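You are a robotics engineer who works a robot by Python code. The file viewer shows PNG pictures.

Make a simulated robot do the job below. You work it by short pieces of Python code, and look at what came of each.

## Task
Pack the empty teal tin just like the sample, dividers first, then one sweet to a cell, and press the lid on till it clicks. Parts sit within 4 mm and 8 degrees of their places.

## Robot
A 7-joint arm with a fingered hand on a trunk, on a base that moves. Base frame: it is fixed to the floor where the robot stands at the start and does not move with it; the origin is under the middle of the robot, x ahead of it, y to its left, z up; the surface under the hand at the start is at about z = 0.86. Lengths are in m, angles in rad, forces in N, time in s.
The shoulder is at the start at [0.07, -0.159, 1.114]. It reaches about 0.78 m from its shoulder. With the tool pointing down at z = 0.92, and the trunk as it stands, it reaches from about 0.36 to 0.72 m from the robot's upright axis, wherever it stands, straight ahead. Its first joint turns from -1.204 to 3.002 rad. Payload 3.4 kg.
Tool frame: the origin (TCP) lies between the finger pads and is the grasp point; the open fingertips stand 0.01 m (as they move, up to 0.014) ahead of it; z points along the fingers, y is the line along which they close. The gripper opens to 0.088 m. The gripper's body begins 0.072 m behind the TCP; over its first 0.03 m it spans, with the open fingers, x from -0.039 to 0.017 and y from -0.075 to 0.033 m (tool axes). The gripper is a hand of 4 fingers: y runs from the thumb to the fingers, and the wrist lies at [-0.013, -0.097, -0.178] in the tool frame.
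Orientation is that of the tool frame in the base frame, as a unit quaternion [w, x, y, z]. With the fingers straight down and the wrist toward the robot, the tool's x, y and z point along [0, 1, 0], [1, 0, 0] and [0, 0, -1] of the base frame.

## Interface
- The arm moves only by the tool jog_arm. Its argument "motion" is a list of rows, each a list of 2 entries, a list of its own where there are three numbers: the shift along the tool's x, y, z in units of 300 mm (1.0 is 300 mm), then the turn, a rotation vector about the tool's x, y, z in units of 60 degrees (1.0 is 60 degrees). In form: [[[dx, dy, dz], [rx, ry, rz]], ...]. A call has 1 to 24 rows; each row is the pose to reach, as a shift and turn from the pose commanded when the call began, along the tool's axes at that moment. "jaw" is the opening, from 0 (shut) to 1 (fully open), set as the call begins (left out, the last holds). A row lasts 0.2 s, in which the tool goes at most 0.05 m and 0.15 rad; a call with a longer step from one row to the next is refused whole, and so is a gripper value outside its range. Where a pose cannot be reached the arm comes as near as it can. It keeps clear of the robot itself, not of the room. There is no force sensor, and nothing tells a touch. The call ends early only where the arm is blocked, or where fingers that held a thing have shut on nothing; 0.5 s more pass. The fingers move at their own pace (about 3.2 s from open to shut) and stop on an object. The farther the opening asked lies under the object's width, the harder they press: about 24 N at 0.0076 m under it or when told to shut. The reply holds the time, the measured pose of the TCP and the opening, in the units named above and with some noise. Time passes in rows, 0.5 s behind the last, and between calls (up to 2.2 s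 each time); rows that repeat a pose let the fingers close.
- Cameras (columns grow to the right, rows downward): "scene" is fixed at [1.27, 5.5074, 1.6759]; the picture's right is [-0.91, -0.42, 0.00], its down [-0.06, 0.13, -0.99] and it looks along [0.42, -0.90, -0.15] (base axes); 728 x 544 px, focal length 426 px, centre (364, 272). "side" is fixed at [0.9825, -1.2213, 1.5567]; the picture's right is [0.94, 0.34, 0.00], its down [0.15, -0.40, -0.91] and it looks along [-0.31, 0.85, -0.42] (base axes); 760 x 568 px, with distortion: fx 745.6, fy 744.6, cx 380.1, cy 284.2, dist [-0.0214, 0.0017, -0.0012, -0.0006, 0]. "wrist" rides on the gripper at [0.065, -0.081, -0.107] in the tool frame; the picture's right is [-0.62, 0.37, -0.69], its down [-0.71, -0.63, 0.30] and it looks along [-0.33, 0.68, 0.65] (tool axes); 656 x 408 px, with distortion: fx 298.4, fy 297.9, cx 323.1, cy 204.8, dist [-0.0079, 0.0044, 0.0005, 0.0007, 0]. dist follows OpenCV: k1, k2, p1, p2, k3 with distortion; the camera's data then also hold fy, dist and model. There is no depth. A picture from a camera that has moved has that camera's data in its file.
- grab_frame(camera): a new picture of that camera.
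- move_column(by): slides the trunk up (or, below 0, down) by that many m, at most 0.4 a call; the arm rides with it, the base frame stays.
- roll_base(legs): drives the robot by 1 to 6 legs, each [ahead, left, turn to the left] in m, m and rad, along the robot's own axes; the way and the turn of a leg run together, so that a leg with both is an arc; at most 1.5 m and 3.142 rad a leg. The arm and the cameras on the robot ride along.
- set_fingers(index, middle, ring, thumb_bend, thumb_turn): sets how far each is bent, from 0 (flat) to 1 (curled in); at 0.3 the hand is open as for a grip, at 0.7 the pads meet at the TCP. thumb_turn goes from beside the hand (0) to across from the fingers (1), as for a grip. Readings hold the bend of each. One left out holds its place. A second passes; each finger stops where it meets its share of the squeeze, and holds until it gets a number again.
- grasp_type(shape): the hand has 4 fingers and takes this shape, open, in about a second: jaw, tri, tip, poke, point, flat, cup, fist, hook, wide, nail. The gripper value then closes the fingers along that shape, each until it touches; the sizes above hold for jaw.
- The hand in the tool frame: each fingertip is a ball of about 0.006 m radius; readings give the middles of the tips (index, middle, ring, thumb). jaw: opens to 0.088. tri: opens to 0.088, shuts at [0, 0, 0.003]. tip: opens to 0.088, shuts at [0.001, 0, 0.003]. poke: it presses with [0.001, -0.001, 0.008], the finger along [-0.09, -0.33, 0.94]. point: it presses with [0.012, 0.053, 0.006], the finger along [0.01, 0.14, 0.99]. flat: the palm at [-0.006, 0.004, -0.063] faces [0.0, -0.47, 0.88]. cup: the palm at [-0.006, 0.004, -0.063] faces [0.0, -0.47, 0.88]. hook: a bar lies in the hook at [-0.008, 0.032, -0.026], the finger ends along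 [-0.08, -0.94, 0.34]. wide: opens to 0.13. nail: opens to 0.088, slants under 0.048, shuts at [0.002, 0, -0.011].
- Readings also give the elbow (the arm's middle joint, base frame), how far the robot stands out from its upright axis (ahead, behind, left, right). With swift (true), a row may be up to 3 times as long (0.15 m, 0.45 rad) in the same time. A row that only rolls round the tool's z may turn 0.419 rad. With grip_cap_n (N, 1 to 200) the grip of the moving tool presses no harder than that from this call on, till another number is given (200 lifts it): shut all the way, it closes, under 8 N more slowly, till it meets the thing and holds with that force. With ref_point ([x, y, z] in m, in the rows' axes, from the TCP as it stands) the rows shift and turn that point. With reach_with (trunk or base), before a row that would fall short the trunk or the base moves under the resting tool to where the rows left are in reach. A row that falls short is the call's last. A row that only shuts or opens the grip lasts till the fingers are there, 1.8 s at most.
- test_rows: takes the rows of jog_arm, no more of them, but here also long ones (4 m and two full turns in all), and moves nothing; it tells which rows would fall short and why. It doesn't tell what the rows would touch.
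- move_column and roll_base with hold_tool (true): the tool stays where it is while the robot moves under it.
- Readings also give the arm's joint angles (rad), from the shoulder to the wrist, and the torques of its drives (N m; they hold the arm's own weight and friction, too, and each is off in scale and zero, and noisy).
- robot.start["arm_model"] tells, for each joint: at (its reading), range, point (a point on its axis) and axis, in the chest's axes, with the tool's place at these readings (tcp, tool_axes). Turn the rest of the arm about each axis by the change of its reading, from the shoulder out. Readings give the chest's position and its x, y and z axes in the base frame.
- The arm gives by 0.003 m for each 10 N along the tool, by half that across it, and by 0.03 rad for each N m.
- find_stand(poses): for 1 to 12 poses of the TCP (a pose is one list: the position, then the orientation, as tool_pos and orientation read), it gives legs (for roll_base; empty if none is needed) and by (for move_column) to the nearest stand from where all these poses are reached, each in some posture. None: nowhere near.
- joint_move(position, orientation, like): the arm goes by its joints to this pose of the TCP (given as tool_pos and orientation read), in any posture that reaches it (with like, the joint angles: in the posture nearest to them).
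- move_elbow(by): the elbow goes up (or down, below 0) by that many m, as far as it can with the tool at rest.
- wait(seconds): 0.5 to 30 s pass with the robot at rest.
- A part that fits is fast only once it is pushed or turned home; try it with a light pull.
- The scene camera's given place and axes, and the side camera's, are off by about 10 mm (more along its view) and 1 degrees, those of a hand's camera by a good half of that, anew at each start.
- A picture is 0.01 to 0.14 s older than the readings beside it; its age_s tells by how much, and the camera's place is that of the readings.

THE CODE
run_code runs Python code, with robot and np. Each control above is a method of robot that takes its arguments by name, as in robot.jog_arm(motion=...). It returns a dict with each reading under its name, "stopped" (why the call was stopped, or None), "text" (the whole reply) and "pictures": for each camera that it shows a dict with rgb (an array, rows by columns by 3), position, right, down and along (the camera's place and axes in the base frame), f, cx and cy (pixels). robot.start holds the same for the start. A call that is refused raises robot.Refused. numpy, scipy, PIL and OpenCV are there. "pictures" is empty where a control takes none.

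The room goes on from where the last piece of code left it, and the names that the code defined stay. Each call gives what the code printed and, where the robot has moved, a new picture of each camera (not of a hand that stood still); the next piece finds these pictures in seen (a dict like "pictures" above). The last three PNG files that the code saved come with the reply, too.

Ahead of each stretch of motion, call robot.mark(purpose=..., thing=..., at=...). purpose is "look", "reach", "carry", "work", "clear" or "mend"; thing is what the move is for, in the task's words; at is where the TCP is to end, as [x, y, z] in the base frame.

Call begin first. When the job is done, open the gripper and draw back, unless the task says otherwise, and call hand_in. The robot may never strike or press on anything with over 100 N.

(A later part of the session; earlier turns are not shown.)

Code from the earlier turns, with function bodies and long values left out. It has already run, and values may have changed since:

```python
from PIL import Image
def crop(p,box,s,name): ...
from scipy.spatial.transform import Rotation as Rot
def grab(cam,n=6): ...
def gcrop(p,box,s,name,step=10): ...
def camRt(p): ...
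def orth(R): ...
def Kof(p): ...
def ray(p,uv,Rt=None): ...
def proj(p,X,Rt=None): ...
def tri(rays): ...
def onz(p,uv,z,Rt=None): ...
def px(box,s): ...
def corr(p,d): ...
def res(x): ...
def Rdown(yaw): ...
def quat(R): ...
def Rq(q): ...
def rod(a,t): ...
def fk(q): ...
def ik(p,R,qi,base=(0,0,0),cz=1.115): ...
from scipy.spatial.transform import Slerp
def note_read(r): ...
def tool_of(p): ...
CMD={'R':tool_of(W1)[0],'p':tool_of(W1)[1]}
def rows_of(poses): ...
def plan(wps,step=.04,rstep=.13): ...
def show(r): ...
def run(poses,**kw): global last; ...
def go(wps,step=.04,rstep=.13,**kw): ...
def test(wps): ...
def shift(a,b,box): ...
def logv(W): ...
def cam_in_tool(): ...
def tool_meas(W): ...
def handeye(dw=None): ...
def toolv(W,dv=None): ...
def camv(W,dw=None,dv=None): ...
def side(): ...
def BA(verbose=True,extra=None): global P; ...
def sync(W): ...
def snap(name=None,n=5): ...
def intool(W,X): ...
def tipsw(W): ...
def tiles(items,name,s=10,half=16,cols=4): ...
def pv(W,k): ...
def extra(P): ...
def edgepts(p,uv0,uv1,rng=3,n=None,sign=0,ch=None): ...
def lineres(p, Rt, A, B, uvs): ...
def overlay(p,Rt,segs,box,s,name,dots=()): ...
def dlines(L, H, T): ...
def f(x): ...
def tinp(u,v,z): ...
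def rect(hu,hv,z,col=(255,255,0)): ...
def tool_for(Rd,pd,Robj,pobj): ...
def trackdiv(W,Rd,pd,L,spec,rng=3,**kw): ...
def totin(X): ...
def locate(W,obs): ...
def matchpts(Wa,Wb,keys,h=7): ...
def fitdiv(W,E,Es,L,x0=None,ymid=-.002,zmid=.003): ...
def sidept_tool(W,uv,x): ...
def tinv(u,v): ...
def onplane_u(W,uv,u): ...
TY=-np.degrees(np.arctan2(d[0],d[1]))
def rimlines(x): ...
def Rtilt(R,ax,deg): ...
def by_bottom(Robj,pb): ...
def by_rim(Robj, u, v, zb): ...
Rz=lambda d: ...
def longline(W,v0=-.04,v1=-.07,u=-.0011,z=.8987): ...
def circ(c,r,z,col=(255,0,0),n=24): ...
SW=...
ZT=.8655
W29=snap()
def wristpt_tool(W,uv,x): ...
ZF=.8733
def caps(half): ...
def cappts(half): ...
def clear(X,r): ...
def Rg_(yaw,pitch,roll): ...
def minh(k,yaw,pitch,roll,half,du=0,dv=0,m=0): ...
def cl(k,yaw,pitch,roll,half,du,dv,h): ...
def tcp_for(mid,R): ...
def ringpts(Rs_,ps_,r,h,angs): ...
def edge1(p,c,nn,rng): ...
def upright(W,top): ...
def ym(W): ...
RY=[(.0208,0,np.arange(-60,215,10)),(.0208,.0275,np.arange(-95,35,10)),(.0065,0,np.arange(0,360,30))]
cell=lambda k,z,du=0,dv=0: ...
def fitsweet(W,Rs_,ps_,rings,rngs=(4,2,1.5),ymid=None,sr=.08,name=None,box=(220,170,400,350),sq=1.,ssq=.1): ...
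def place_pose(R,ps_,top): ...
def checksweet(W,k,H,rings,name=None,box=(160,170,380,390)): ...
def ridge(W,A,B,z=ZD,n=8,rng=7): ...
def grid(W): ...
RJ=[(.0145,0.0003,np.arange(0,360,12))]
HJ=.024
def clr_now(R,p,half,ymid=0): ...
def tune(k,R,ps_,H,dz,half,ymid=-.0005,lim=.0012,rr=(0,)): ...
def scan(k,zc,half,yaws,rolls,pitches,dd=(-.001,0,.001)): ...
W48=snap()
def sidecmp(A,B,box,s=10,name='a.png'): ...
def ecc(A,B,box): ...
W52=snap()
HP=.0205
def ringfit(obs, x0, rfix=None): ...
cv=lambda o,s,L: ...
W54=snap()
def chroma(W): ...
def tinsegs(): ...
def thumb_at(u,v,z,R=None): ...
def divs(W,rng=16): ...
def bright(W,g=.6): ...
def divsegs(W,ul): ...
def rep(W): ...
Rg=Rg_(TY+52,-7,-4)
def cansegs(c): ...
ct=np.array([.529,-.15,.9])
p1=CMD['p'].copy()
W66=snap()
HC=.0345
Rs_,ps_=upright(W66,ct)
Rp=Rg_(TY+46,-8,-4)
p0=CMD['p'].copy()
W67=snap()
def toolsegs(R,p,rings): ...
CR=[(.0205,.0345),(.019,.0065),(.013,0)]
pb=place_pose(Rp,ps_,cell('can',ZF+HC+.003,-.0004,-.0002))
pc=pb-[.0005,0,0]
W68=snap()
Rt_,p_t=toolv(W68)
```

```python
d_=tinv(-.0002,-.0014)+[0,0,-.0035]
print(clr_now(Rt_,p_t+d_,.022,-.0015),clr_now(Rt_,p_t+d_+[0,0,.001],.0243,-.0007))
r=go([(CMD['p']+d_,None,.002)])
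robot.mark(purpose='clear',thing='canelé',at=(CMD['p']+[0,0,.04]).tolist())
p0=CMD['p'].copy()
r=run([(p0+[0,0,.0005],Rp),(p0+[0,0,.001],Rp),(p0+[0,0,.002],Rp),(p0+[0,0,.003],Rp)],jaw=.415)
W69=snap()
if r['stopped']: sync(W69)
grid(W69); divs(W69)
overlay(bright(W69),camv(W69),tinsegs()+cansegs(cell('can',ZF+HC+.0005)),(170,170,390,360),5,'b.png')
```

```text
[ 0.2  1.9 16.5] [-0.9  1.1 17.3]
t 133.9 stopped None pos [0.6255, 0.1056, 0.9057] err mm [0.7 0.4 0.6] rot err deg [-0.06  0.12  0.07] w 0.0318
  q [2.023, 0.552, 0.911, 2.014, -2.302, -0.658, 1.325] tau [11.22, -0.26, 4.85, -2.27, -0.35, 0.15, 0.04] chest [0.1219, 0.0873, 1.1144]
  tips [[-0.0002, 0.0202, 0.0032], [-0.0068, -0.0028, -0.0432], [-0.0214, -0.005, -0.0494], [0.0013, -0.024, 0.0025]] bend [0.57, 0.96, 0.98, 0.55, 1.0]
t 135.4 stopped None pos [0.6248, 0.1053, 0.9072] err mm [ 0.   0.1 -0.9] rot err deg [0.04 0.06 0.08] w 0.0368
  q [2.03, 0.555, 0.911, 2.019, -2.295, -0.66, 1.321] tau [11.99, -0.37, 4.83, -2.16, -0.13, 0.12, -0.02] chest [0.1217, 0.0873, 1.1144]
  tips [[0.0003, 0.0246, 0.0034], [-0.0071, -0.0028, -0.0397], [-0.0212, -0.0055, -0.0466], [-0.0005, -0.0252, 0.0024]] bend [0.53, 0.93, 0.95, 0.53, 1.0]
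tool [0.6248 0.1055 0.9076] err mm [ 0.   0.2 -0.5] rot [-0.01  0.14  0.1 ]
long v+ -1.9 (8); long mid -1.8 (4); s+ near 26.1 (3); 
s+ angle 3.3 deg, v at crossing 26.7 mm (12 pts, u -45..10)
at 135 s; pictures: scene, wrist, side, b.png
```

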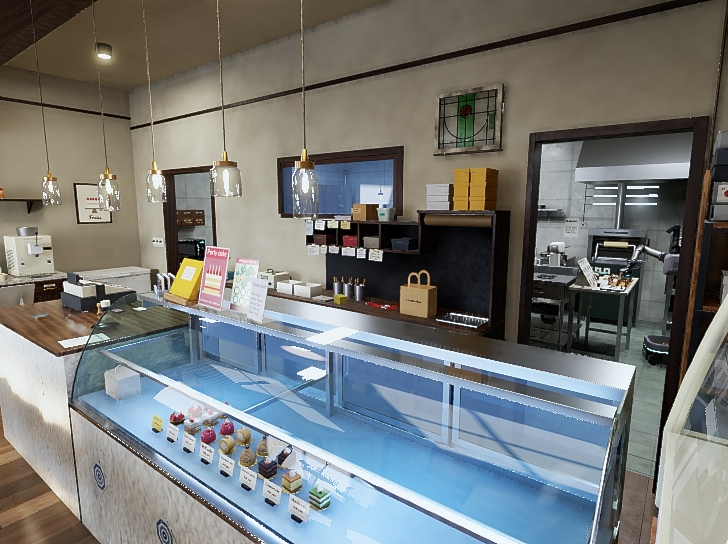

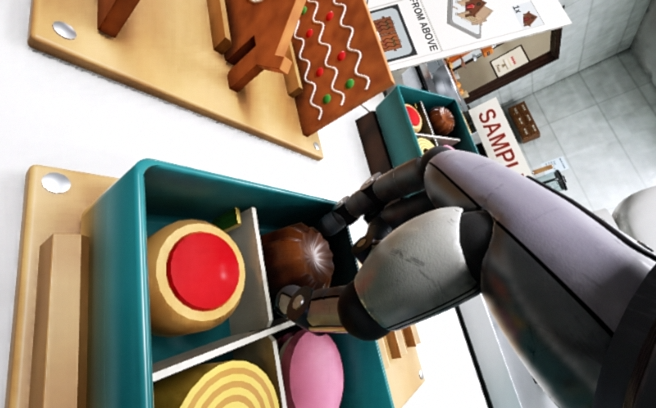

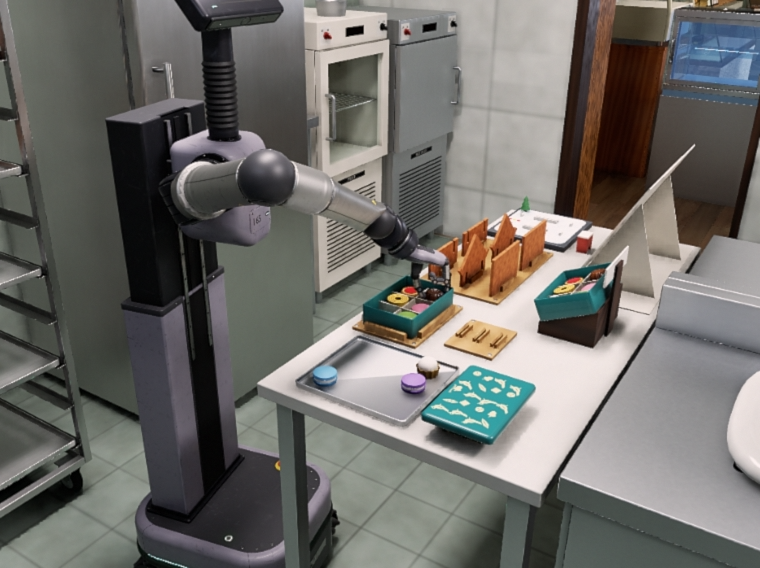

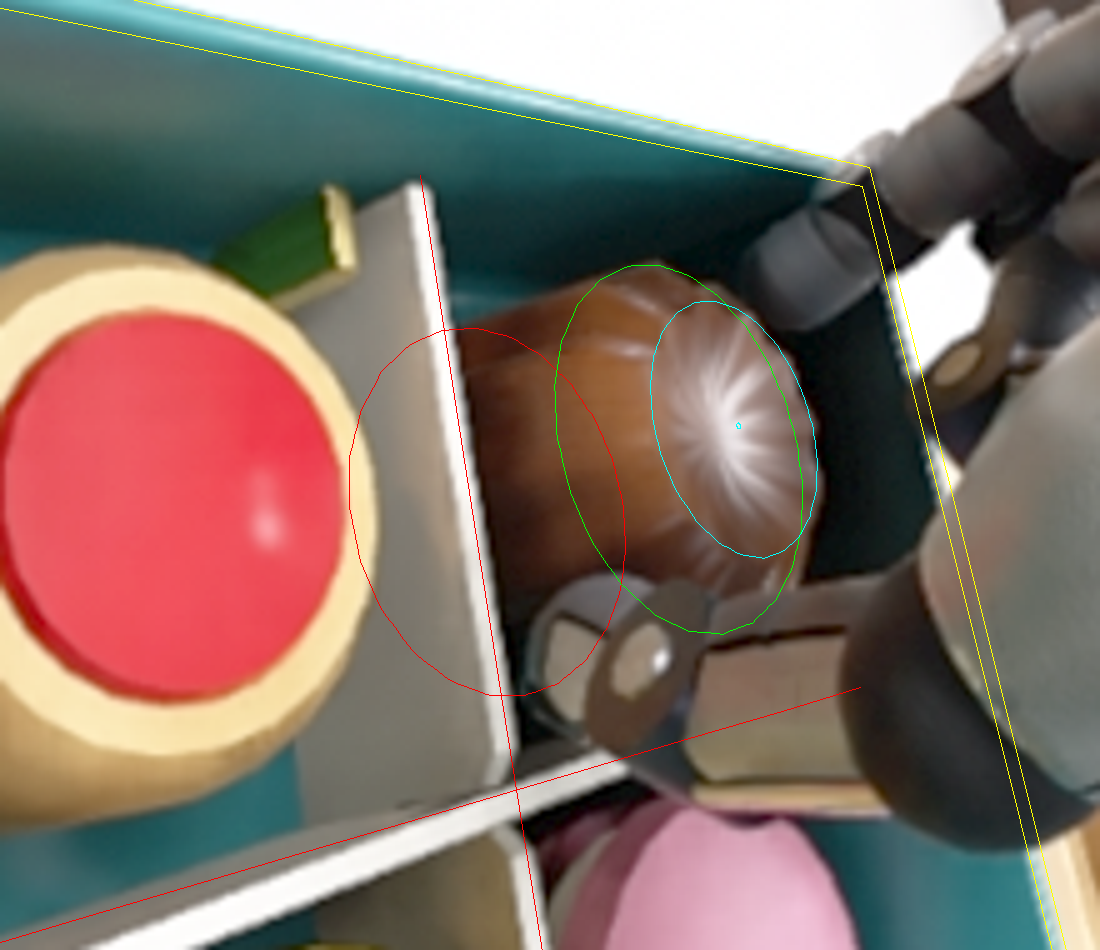

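```python
wc=SW['white'][0]
def sph(W,c,r_,col=(0,255,255)):
    Rt=camv(W) if 'read' in W else side(); d=np.array(c)-Rt[1]; L=np.linalg.norm(d); d/=L; a=np.cross(d,[0,0,1]); a/=np.linalg.norm(a); b=np.cross(d,a)
    t=np.linspace(0,2*np.pi,31); X=np.array(c)-d*r_**2/L+r_*np.sqrt(1-(r_/L)**2)*(np.cos(t)[:,None]*a+np.sin(t)[:,None]*b); return [(X[i],X[i+1],col) for i in range(30)]
def whsegs(W,c,z0): return circ(c,.0175,z0)+circ(c,.0205,z0+.017,(0,255,0))+sph(W,[c[0],c[1],z0+.016],.0168)
def multi(views,segf,c3,half=48,s=6,name='a.png'):
    ims=[]
    for q in views:
        c_=pv(q,np.array(c3)).astype(int); c_=np.clip(c_,[half,half],[656-half,408-half])
        overlay(q,camv(q),segf(q),(c_[0]-half,c_[1]-half,c_[0]+half,c_[1]+half),s,name); ims.append(Image.open(name).copy())
    w=ims[0].width; im=Image.new('RGB',(2*w,w*((len(ims)+1)//2)))
    for i,t in enumerate(ims): im.paste(t,((i%2)*w,(i//2)*w))
    im.save(name)
multi((W52,W54,W48,W29),lambda q:whsegs(q,wc,ZT),[*wc,ZT+.016])
```

```text
at 135 s; pictures: a.png
```

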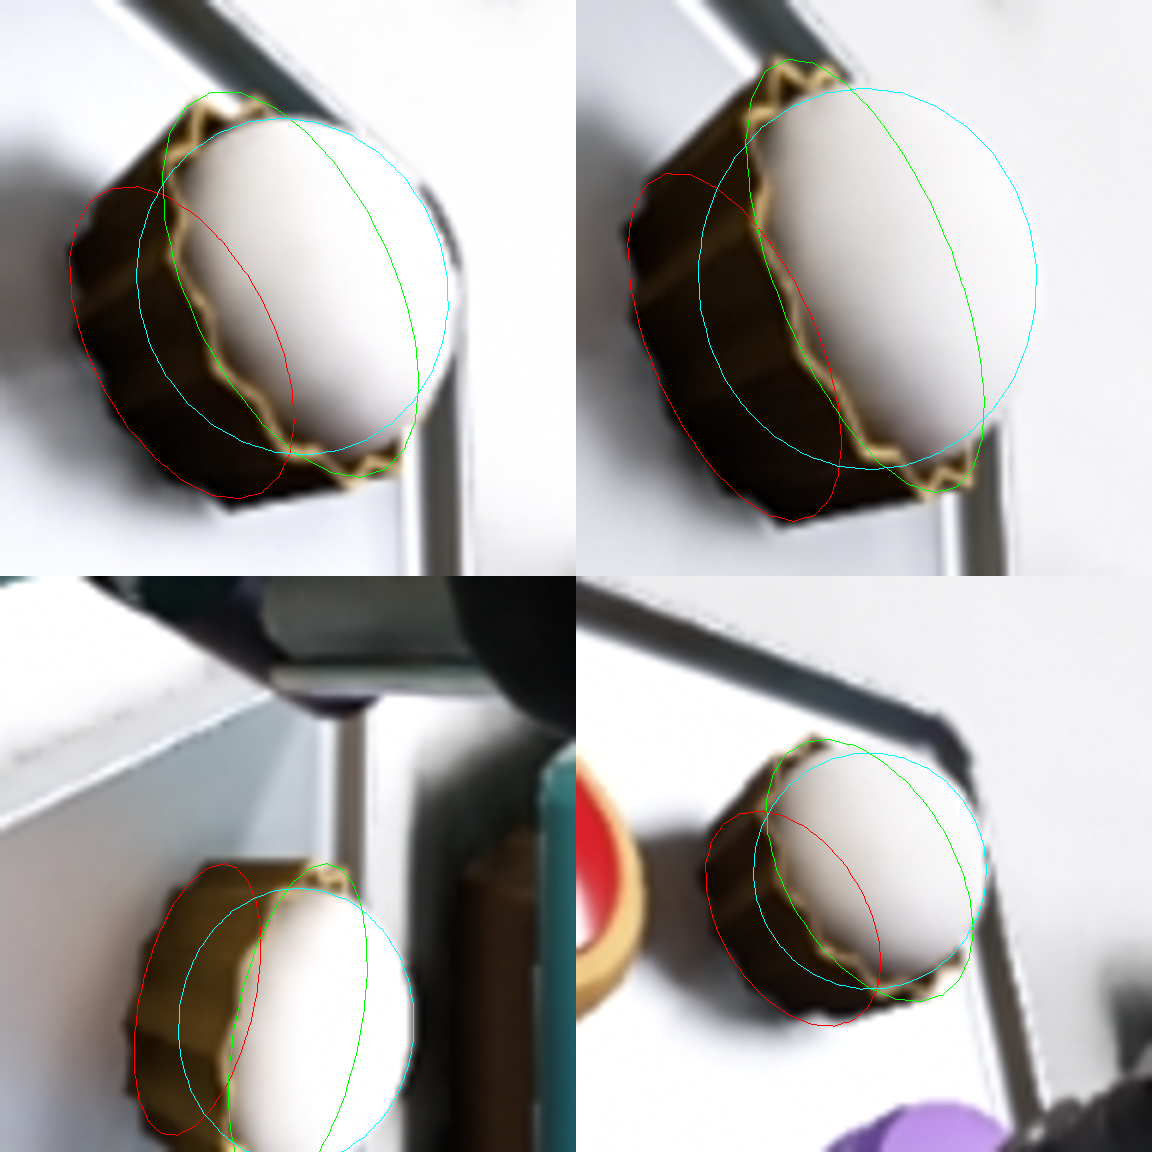

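```python
p0=CMD['p'].copy()
robot.mark(purpose='clear',thing='canelé',at=(p0+[0,0,.035]).tolist())
r=go([(p0+[0,0,.005],None),(p0+[0,0,.016],None),(p0+[0,-.002,.036],None)])
W70=snap()
if r['stopped']: sync(W70)
divs(W70)
overlay(bright(W70),camv(W70),tinsegs()+cansegs(cell('can',ZF+HC+.0005)),(130,170,350,360),4,'b.png')
Rg=Rg_(TY-43,-1.5,-22); wt=np.array([.6845,-.136,ZT+.017]); pg=tcp_for(wt-[0,0,.002],Rg)
p0=CMD['p'].copy(); R0=CMD['R'].copy(); sl=Slerp([0,1],Rot.from_matrix([R0,Rg]))
wps=[(p0+[.004,-.02,.01],sl(.07).as_matrix()),([pg[0]-.005,pg[1]+.02,.945],sl(.92).as_matrix()),([pg[0],pg[1],.92],Rg,.016)]
ps=plan(wps,.04,.14); t_=robot.test_rows(motion=rows_of(ps))['text']; print(len(ps),t_)
if t_.startswith('every') and not r['stopped']:
    robot.mark(purpose='reach',thing='white truffle',at=pg.tolist())
    r=run(ps,jaw=.6)
    W71=snap()
    if r['stopped']: sync(W71)
    def whsegs(W,c,z0): return circ(c,.018,z0)+circ(c,.0205,z0+.017,(0,255,0))+sph(W,[c[0],c[1],z0+.017],.017)
    overlay(W71,camv(W71),whsegs(W71,wt,ZT),(180,190,330,340),6,'a.png')
```

```text
t 136.6 stopped None pos [0.6258, 0.1013, 0.9433] err mm [ 1.  -1.9 -0.8] rot err deg [0.04 0.06 0.08] w 0.0369
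  q [2.143, 0.569, 0.908, 2.035, -2.138, -0.644, 1.229] tau [11.52, -0.57, 4.56, -2.94, -0.15, 0.2, -0.04] chest [0.1217, 0.0873, 1.1144]
  tips [[0.0003, 0.0246, 0.0034], [-0.0071, -0.0028, -0.0397], [-0.0212, -0.0055, -0.0466], [-0.0005, -0.0252, 0.0024]] bend [0.53, 0.93, 0.95, 0.52, 1.0]
tool [0.6248 0.1016 0.944 ] err mm [ 0.  -1.6 -0.1] rot [0.05 0.11 0.09]
s+ angle 3.2 deg, v at crossing 26.2 mm (18 pts, u -45..39)
14 every row is in reach
fingertips at the last pose, as now bent (base frame): [[0.698, -0.156, 0.918], [0.69, -0.127, 0.96], [0.68, -0.13, 0.971], [0.671, -0.115, 0.918]]
t 139.8 stopped None pos [0.687, -0.1368, 0.9194] err mm [ 1.6 -1.5 -0.6] rot err deg [-0.02 -0.05  0.01] w 0.0511
  q [2.014, 0.361, 0.703, 1.325, -1.593, -1.492, 1.649] tau [13.62, -1.6, 3.16, -4.07, -0.36, -0.27, 0.05] chest [0.1222, 0.0872, 1.1148]
  tips [[0.0002, 0.0317, 0.003], [-0.0071, -0.0028, -0.0397], [-0.0212, -0.0055, -0.0466], [0.0004, -0.0326, 0.0021]] bend [0.46, 0.93, 0.95, 0.48, 1.0]
tool [ 0.6868 -0.1371  0.92  ] err mm [ 1.5 -1.8  0. ] rot [-0.01  0.03  0.03]
at 140 s; pictures: scene, wrist, side, b.png, a.png
```

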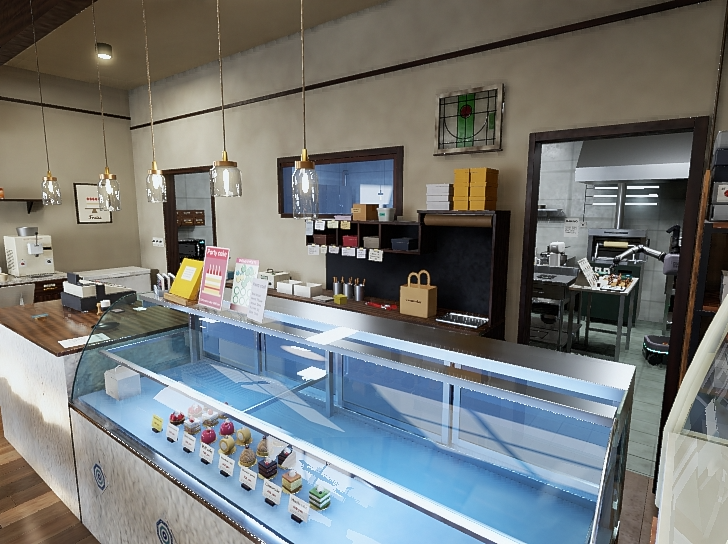

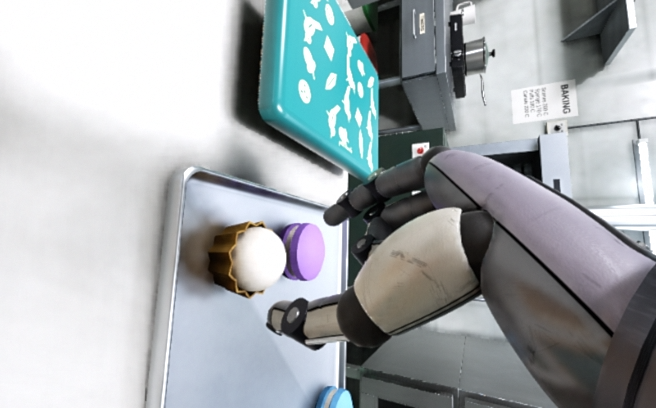

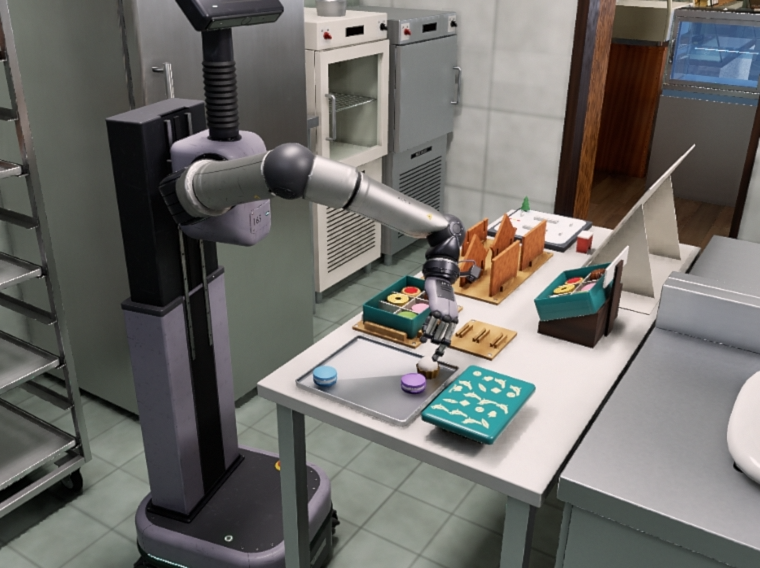

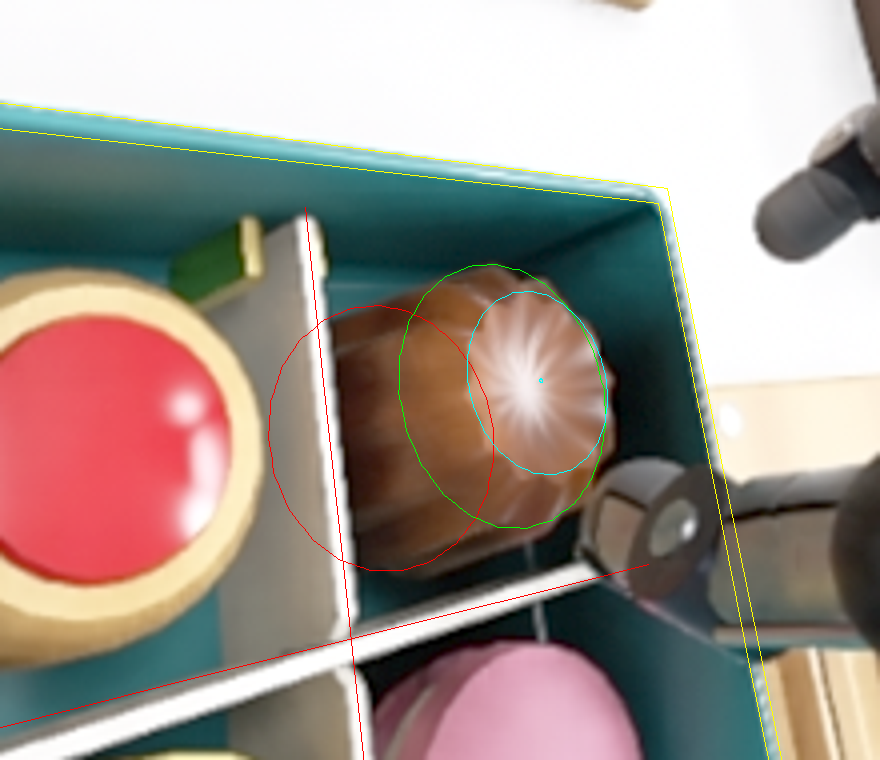

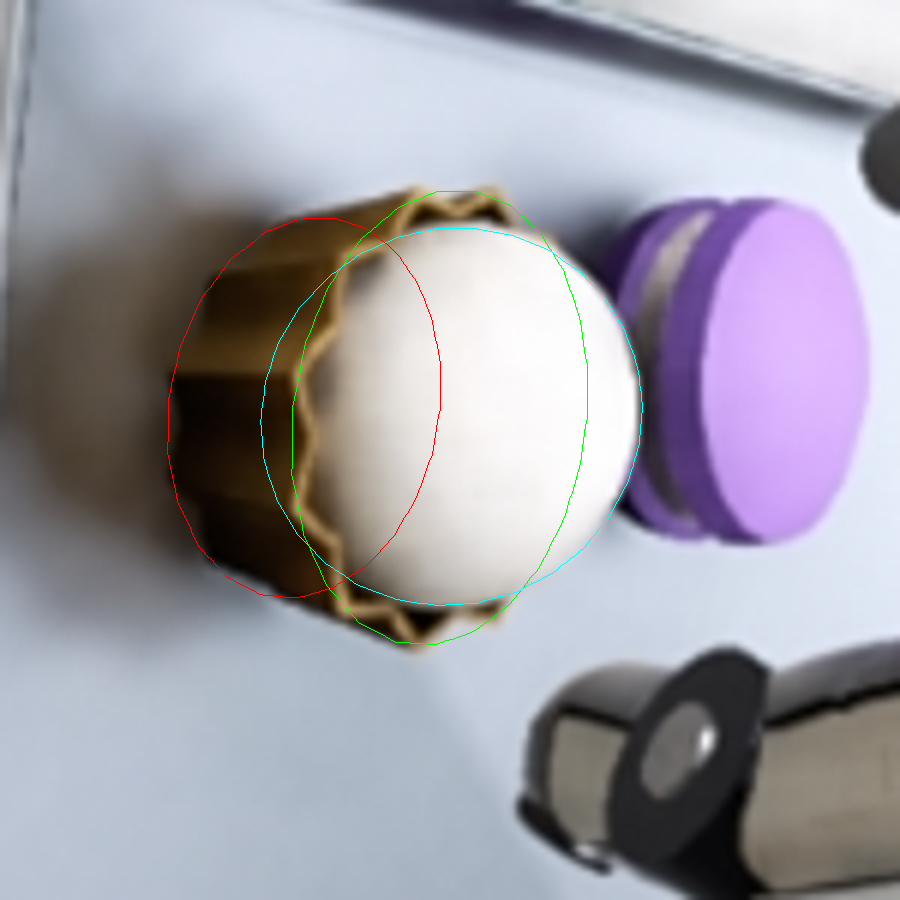

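```python
pg=tcp_for(wt-[0,0,.0025],Rg)
r=go([(pg+[0,0,.02],None,.017),(pg+[0,0,.006],None,.008),(pg,None,.004)])
W72=snap()
overlay(W72,camv(W72),whsegs(W72,wt,ZT),(230,180,390,340),6,'a.png')
Rt_,p_t=toolv(W72); d_=Rt_@np.array([0,ym(W72),.003])+p_t-wt; print(np.round(d_*1000,1),np.round(Rdown(TY-43).T@d_*1000,1))
```

```text
t 141.6 stopped None pos [0.6854, -0.1349, 0.8817] err mm [ 0.   0.4 -1.1] rot err deg [-0.03 -0.08 -0.13] w 0.0511
  q [1.934, 0.349, 0.696, 1.306, -1.627, -1.45, 1.698] tau [13.87, -1.27, 3.55, -4.17, -0.28, -0.22, 0.02] chest [0.1221, 0.0872, 1.1145]
  tips [[0.0002, 0.0317, 0.003], [-0.0071, -0.0028, -0.0397], [-0.0212, -0.0055, -0.0466], [0.0004, -0.0326, 0.0021]] bend [0.46, 0.93, 0.95, 0.48, 1.0]
tool [ 0.6859 -0.1346  0.8823] err mm [ 0.5  0.7 -0.5] rot [-0.08  0.01 -0.05]
[ 0.4  0.8 -3. ] [ 0.8 -0.4  3. ]
at 142 s; pictures: scene, wrist, side, a.png
```

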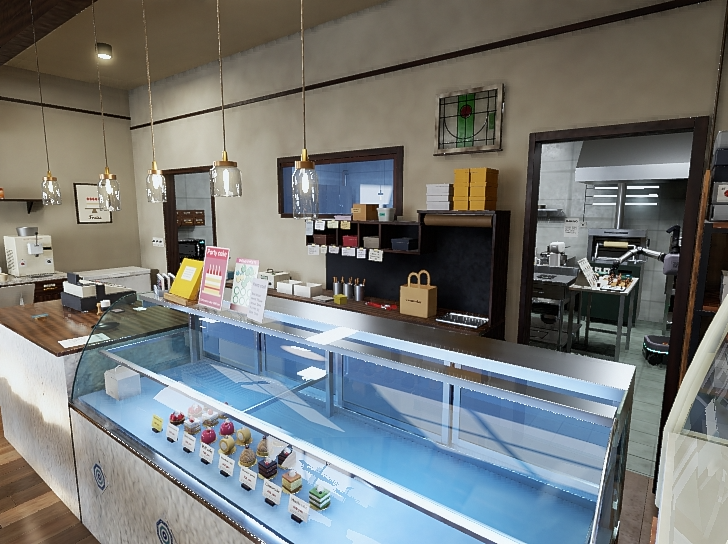

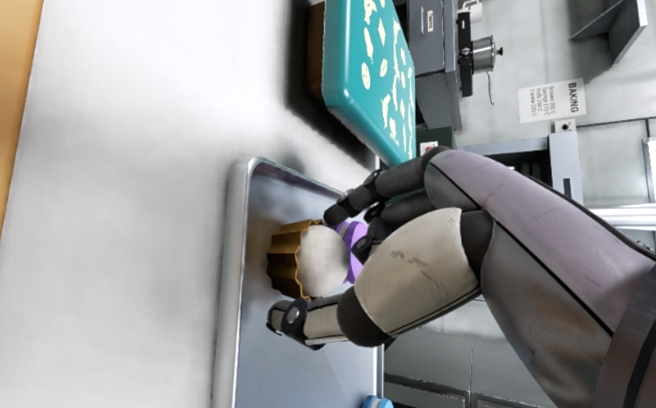

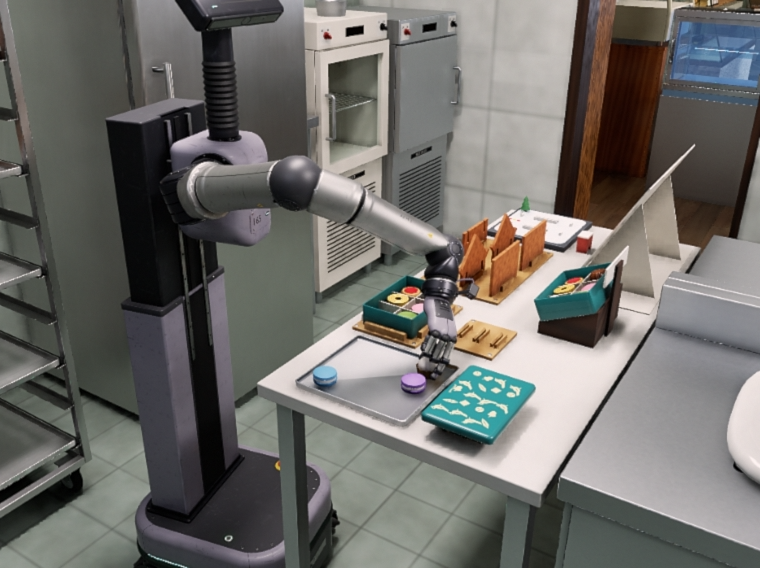

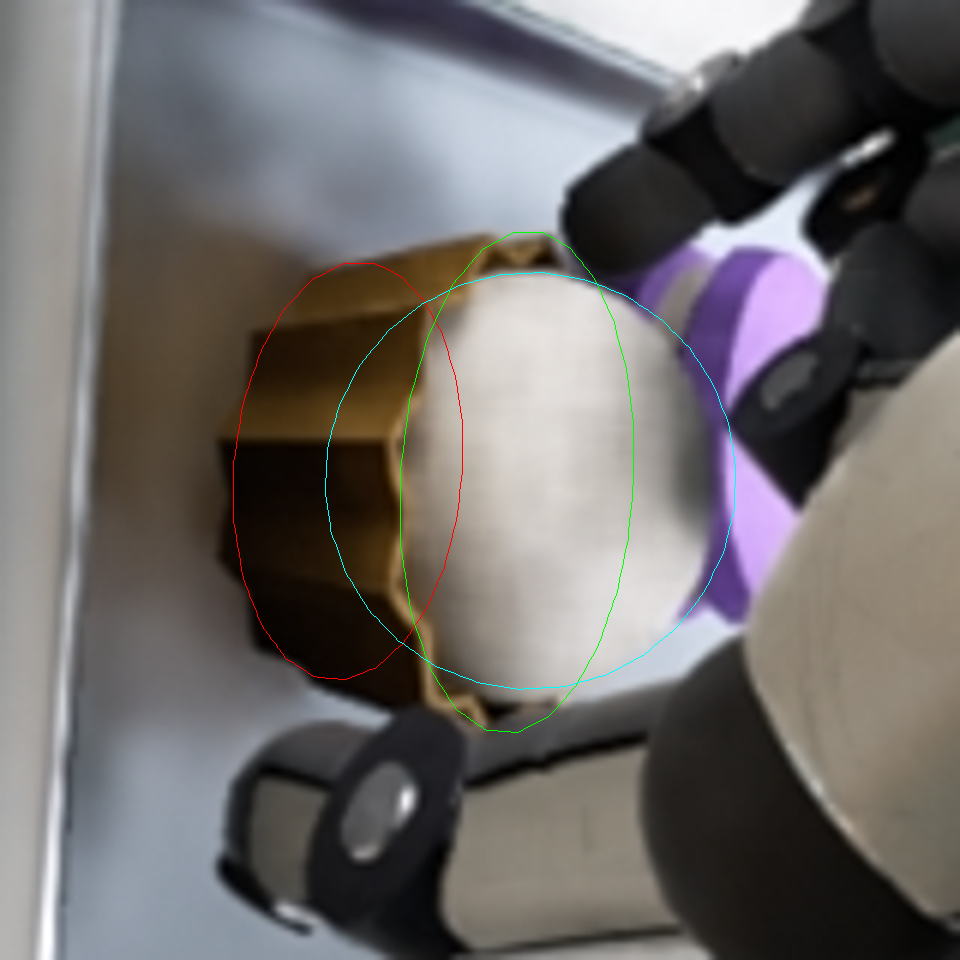

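```python
Rd=Rdown(TY-43); p1=CMD['p']+Rd@[-.0004,.001,.0003]
r=run([(p1,Rg),(p1,Rg),(p1,Rg)],jaw=0,grip_cap_n=2.5)
W73=snap()
wt2=wt-[0,0,.0008]
overlay(W73,camv(W73),whsegs(W73,wt,ZT-.0008),(230,180,390,340),6,'a.png')
Rt_,p_t=toolv(W73); d_=Rt_@np.array([0,ym(W73),.003])+p_t-wt2; print(np.round(d_*1000,1),np.round(Rd.T@d_*1000,1))
```

```text
t 142.7 stopped None pos [0.686, -0.1365, 0.8816] err mm [ 0.4 -0.1 -0.9] rot err deg [-0.02 -0.05  0.01] w 0.0345
  q [1.934, 0.351, 0.696, 1.306, -1.628, -1.449, 1.696] tau [14.34, -0.72, 3.1, -3.98, -0.33, -0.26, -0.02] chest [0.1221, 0.0872, 1.1145]
  tips [[0.0011, 0.0233, 0.0039], [-0.0072, -0.0027, -0.0418], [-0.0205, -0.0053, -0.0482], [-0.0006, -0.0253, 0.0026]] bend [0.54, 0.94, 0.96, 0.54, 1.0]
tool [ 0.6859 -0.1364  0.8818] err mm [ 0.3 -0.1 -0.6] rot [-0.02  0.01  0.05]
[ 0.1 -0.5 -2.7] [-0.2  0.5  2.7]
at 143 s; pictures: scene, wrist, side, a.png
```

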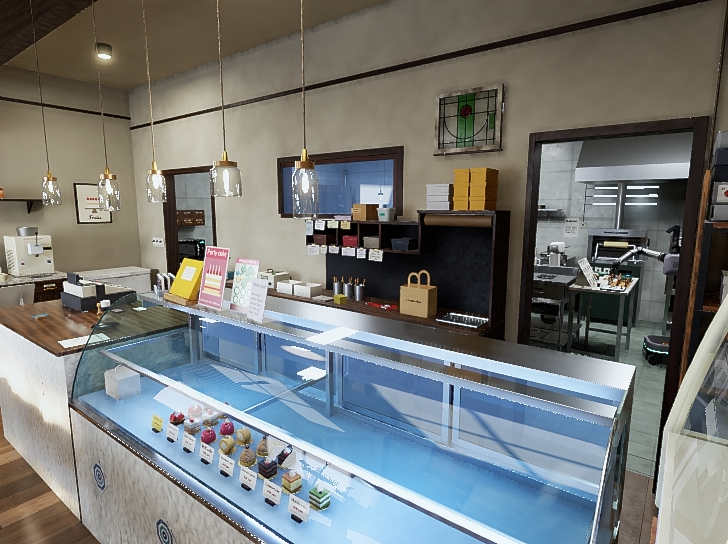

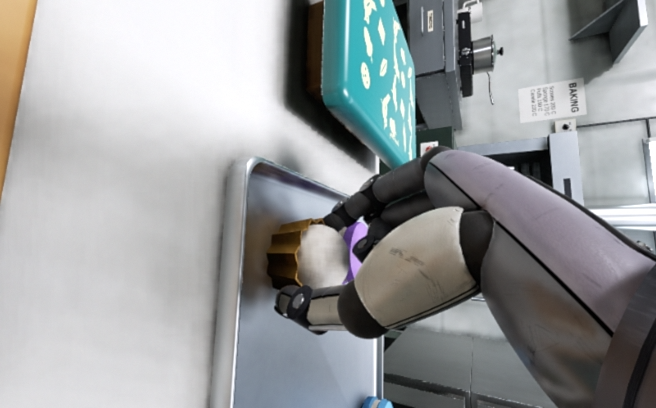

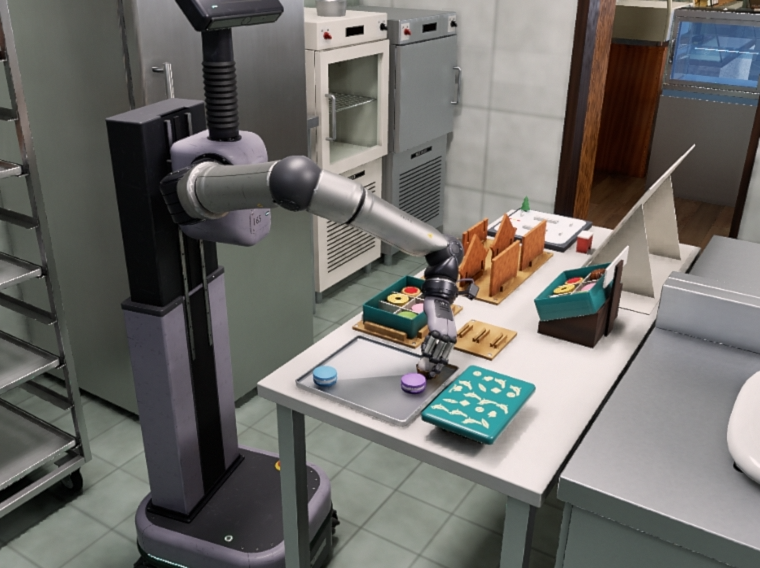

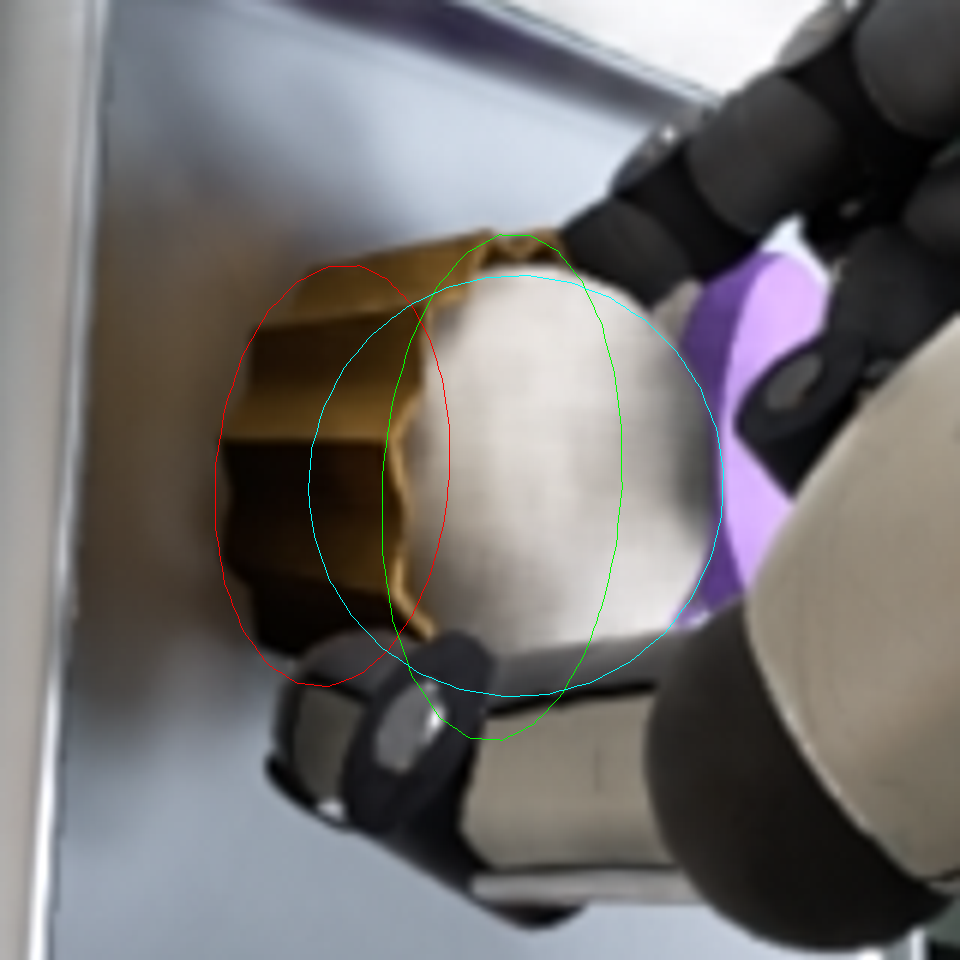

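```python
Rs_,ps_=upright(W73,wt+Rd@[0,.0005,0]); HW=.017
U0,V0=-.0013,-.0006
for zc in (.893,.895,.897): print(zc,scan('white',zc,.0255,(-46,-44,-42),(-24,-22,-20),(-4,-2,0,2),dd=(-.001,-.0005,0,.0005,.001)))
Rp=Rg_(TY-43,-2,-22)
pb=place_pose(Rp,ps_,cell('white',ZF+HW+.007))
p0=CMD['p'].copy()
wps=[(p0+[0,0,.006],None,.008),(p0+[0,0,.022],None,.02),(p0+[-.008,.008,.048],None,.03),([.65,-.1,.95],None,.03),([pb[0]+.024,pb[1]-.025,.953],Rp,.033),([pb[0]+.006,pb[1]-.006,.948],Rp,.016),([pb[0],pb[1],.937],Rp,.008)]
ps=plan(wps); t_=robot.test_rows(motion=rows_of(ps))['text']; print(len(ps),t_)
assert t_.startswith('every')
robot.mark(purpose='carry',thing='white truffle',at=pb.tolist())
r=run(ps)
W74=snap()
if r['stopped']: sync(W74)
WR=[(.018,.017),(.0205,0)]
overlay(W74,handeye(),toolsegs(Rs_,ps_,WR),(230,180,390,340),5,'a.png')
grid(W74); divs(W74)
overlay(W74,camv(W74),tinsegs(),(0,50,400,408),3,'b.png')
```

```text
0.893 (np.float64(-1.82), -42, -4, -22, -0.001, -0.001, (np.float64(-1.6), np.float64(-1.4), np.float64(12.8)))
0.895 (np.float64(-0.8999999999999999), -44, -2, -20, -0.001, -0.0005, (np.float64(-0.5), np.float64(-0.7), np.float64(12.7)))
0.897 (np.float64(-0.24), -44, -2, -24, -0.0005, -0.0005, (np.float64(0.0), np.float64(-0.0), np.float64(15.2)))
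13 every row is in reach
fingertips at the last pose, as now bent (base frame): [[0.56, -0.01, 0.934], [0.554, 0.019, 0.978], [0.543, 0.016, 0.989], [0.534, 0.03, 0.933]]
t 146.0 stopped None pos [0.5491, 0.01, 0.9368] err mm [ 0.8  0.  -0.2] rot err deg [-0.08 -0.15  0.13] w 0.0336
  q [2.149, 0.202, 0.902, 1.817, -1.379, -1.695, 2.18] tau [11.19, 0.28, 3.72, -3.56, -0.13, -0.39, -0.02] chest [0.1218, 0.0875, 1.1146]
  tips [[0.0011, 0.0233, 0.0039], [-0.0073, -0.0035, -0.0428], [-0.021, -0.0061, -0.0495], [-0.0006, -0.0253, 0.0026]] bend [0.54, 0.96, 0.98, 0.54, 1.0]
tool [0.5494 0.0105 0.9375] err mm [1.1 0.5 0.5] rot [-0.08 -0.1   0.15]
long v+ -1.2 (3); long mid -1.2 (8); long v- -1.3 (8); s+ far 27.6 (3); s- near -26.8 (8); s- far -28.2 (8); 
s+ angle 3.2 deg, v at crossing 26.7 mm (18 pts, u -47..47)
s- angle -1.4 deg, v at crossing -27.4 mm (20 pts, u -46..49)
at 146 s; pictures: scene, wrist, side, a.png, b.png
```

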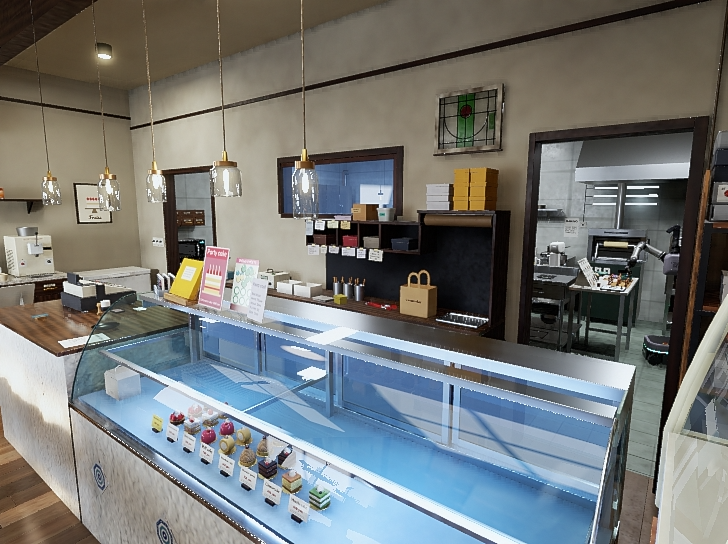

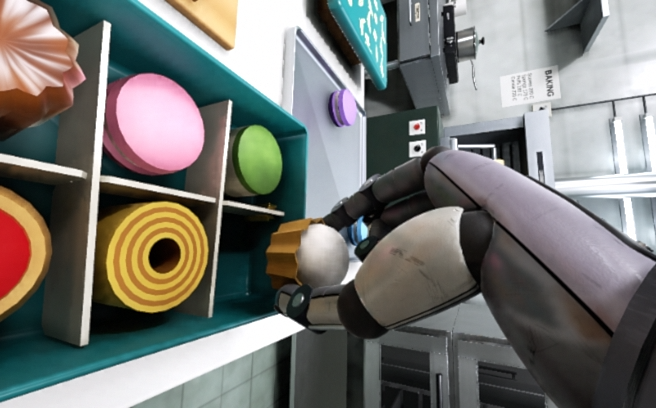

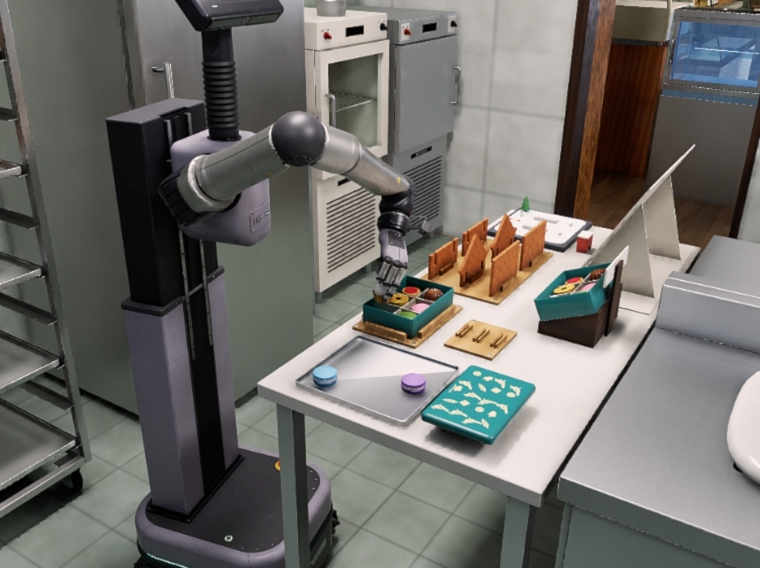

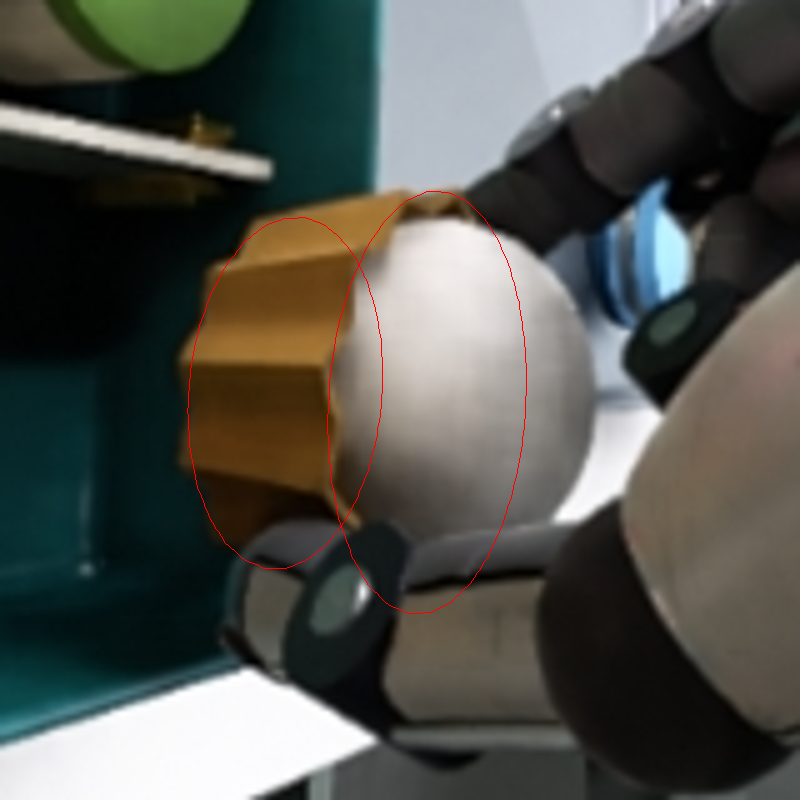

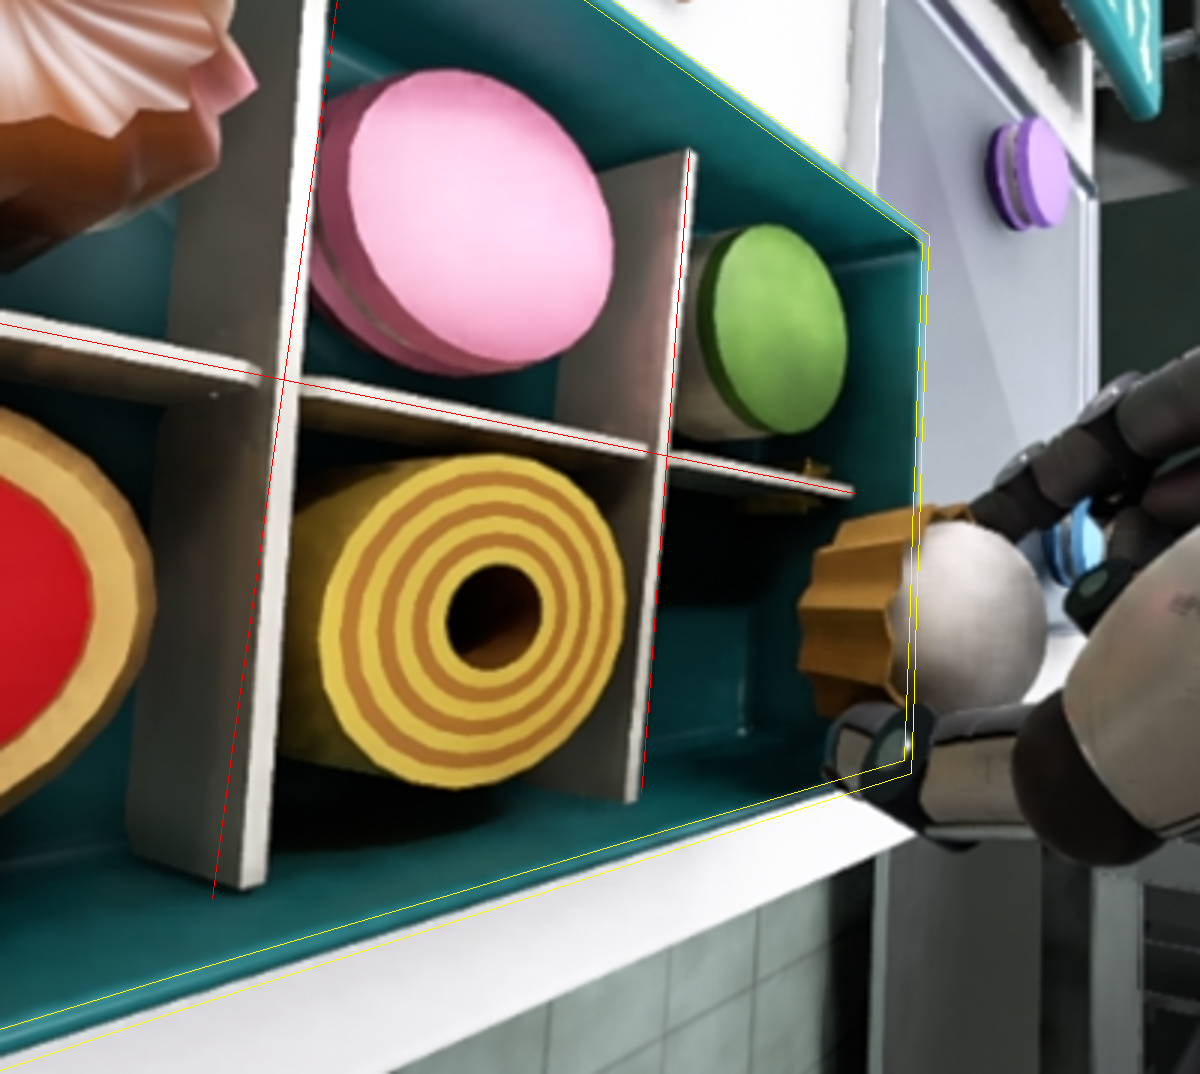

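```python
checksweet(W74,'pink',HP+.0008,[(.0198,0,np.arange(0,360,12))]); checksweet(W74,'green',.026,[(.02,0,np.arange(0,360,12))]); checksweet(W74,'yellow',.028,[RY[0],RY[2]])
U0,V0=-.001,-.0004
pb=tcp_for(cell('white',.896,-.0003,-.0005),Rp)
r=go([(pb+[0,0,.022],None,.009),(pb+[0,0,.007],None,.005)])
W75=snap()
grid(W75); divs(W75)
Rt_,p_t=toolv(W75); print('rim ctr',np.round((totin(Rt_@ps_+p_t)-totin(cell('white',ZF+HW)))*1000,1),clr_now(Rt_,p_t,.0243,-.0007),clr_now(Rt_,p_t-[0,0,.007],.0255,-.0005))
overlay(bright(W75),camv(W75),tinsegs(),(130,80,420,380),4,'b.png')
```

```text
sweet top in tool mm [89.2  0.3 10.9] axis in tool [ 0.375 -0.036  0.926] scale y,x [1.002 1.002] tilt deg (base x,y) [-0.1  0. ] top base [0.6152 0.0536 0.8941] tin mm [ 27.9   1.5 894.1] med res 0.04 30
pink off its place (u,v) mm [1.3 2.4]
sweet top in tool mm [48.5 39.3 23.1] axis in tool [ 0.374 -0.037  0.927] scale y,x [1.    0.998] tilt deg (base x,y) [-0. -0.] top base [ 0.6024 -0.0024  0.8994] tin mm [ 27.6 -55.9 899.4] med res 0.06 30
green off its place (u,v) mm [ 1.2 -0.2]
sweet top in tool mm [ 50.1 -38.9  17.9] axis in tool [ 0.374 -0.038  0.926] scale y,x [1.    0.948] tilt deg (base x,y) [ 0.  -0.1] top base [0.5608 0.064  0.9007] tin mm [-27.5  -0.2 900.7] med res 0.3 29
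yellow off its place (u,v) mm [1.6 0.8]
t 147.4 stopped None pos [0.551, 0.0103, 0.9046] err mm [ 3.  -0.1 -1.2] rot err deg [-0.04  0.1   0.09] w 0.0336
  q [2.089, 0.166, 0.859, 1.803, -1.408, -1.639, 2.222] tau [11.39, 0.23, 3.34, -3.35, -0.2, -0.32, 0.05] chest [0.122, 0.0876, 1.1146]
  tips [[0.0011, 0.0233, 0.0039], [-0.0073, -0.0035, -0.0428], [-0.021, -0.0061, -0.0495], [-0.0006, -0.0253, 0.0026]] bend [0.54, 0.96, 0.98, 0.54, 1.0]
tool [0.5499 0.0104 0.9049] err mm [ 2.   0.  -0.9] rot [-0.07  0.09  0.16]
long v+ -0.5 (3); long mid -0.6 (8); long v- -0.6 (4); s+ far 26.9 (5); s- near -27.8 (6); s- far -29.0 (8); 
s+ angle 3.4 deg, v at crossing 25.7 mm (12 pts, u -29..43)
s- angle -1.2 deg, v at crossing -28.2 mm (15 pts, u -24..50)
rim ctr [ 1.2  0.6 15.3] [ 1.8  2.7 19.6] [-2.5 -1.2 14.1]
at 147 s; pictures: scene, wrist, side, b.png
```

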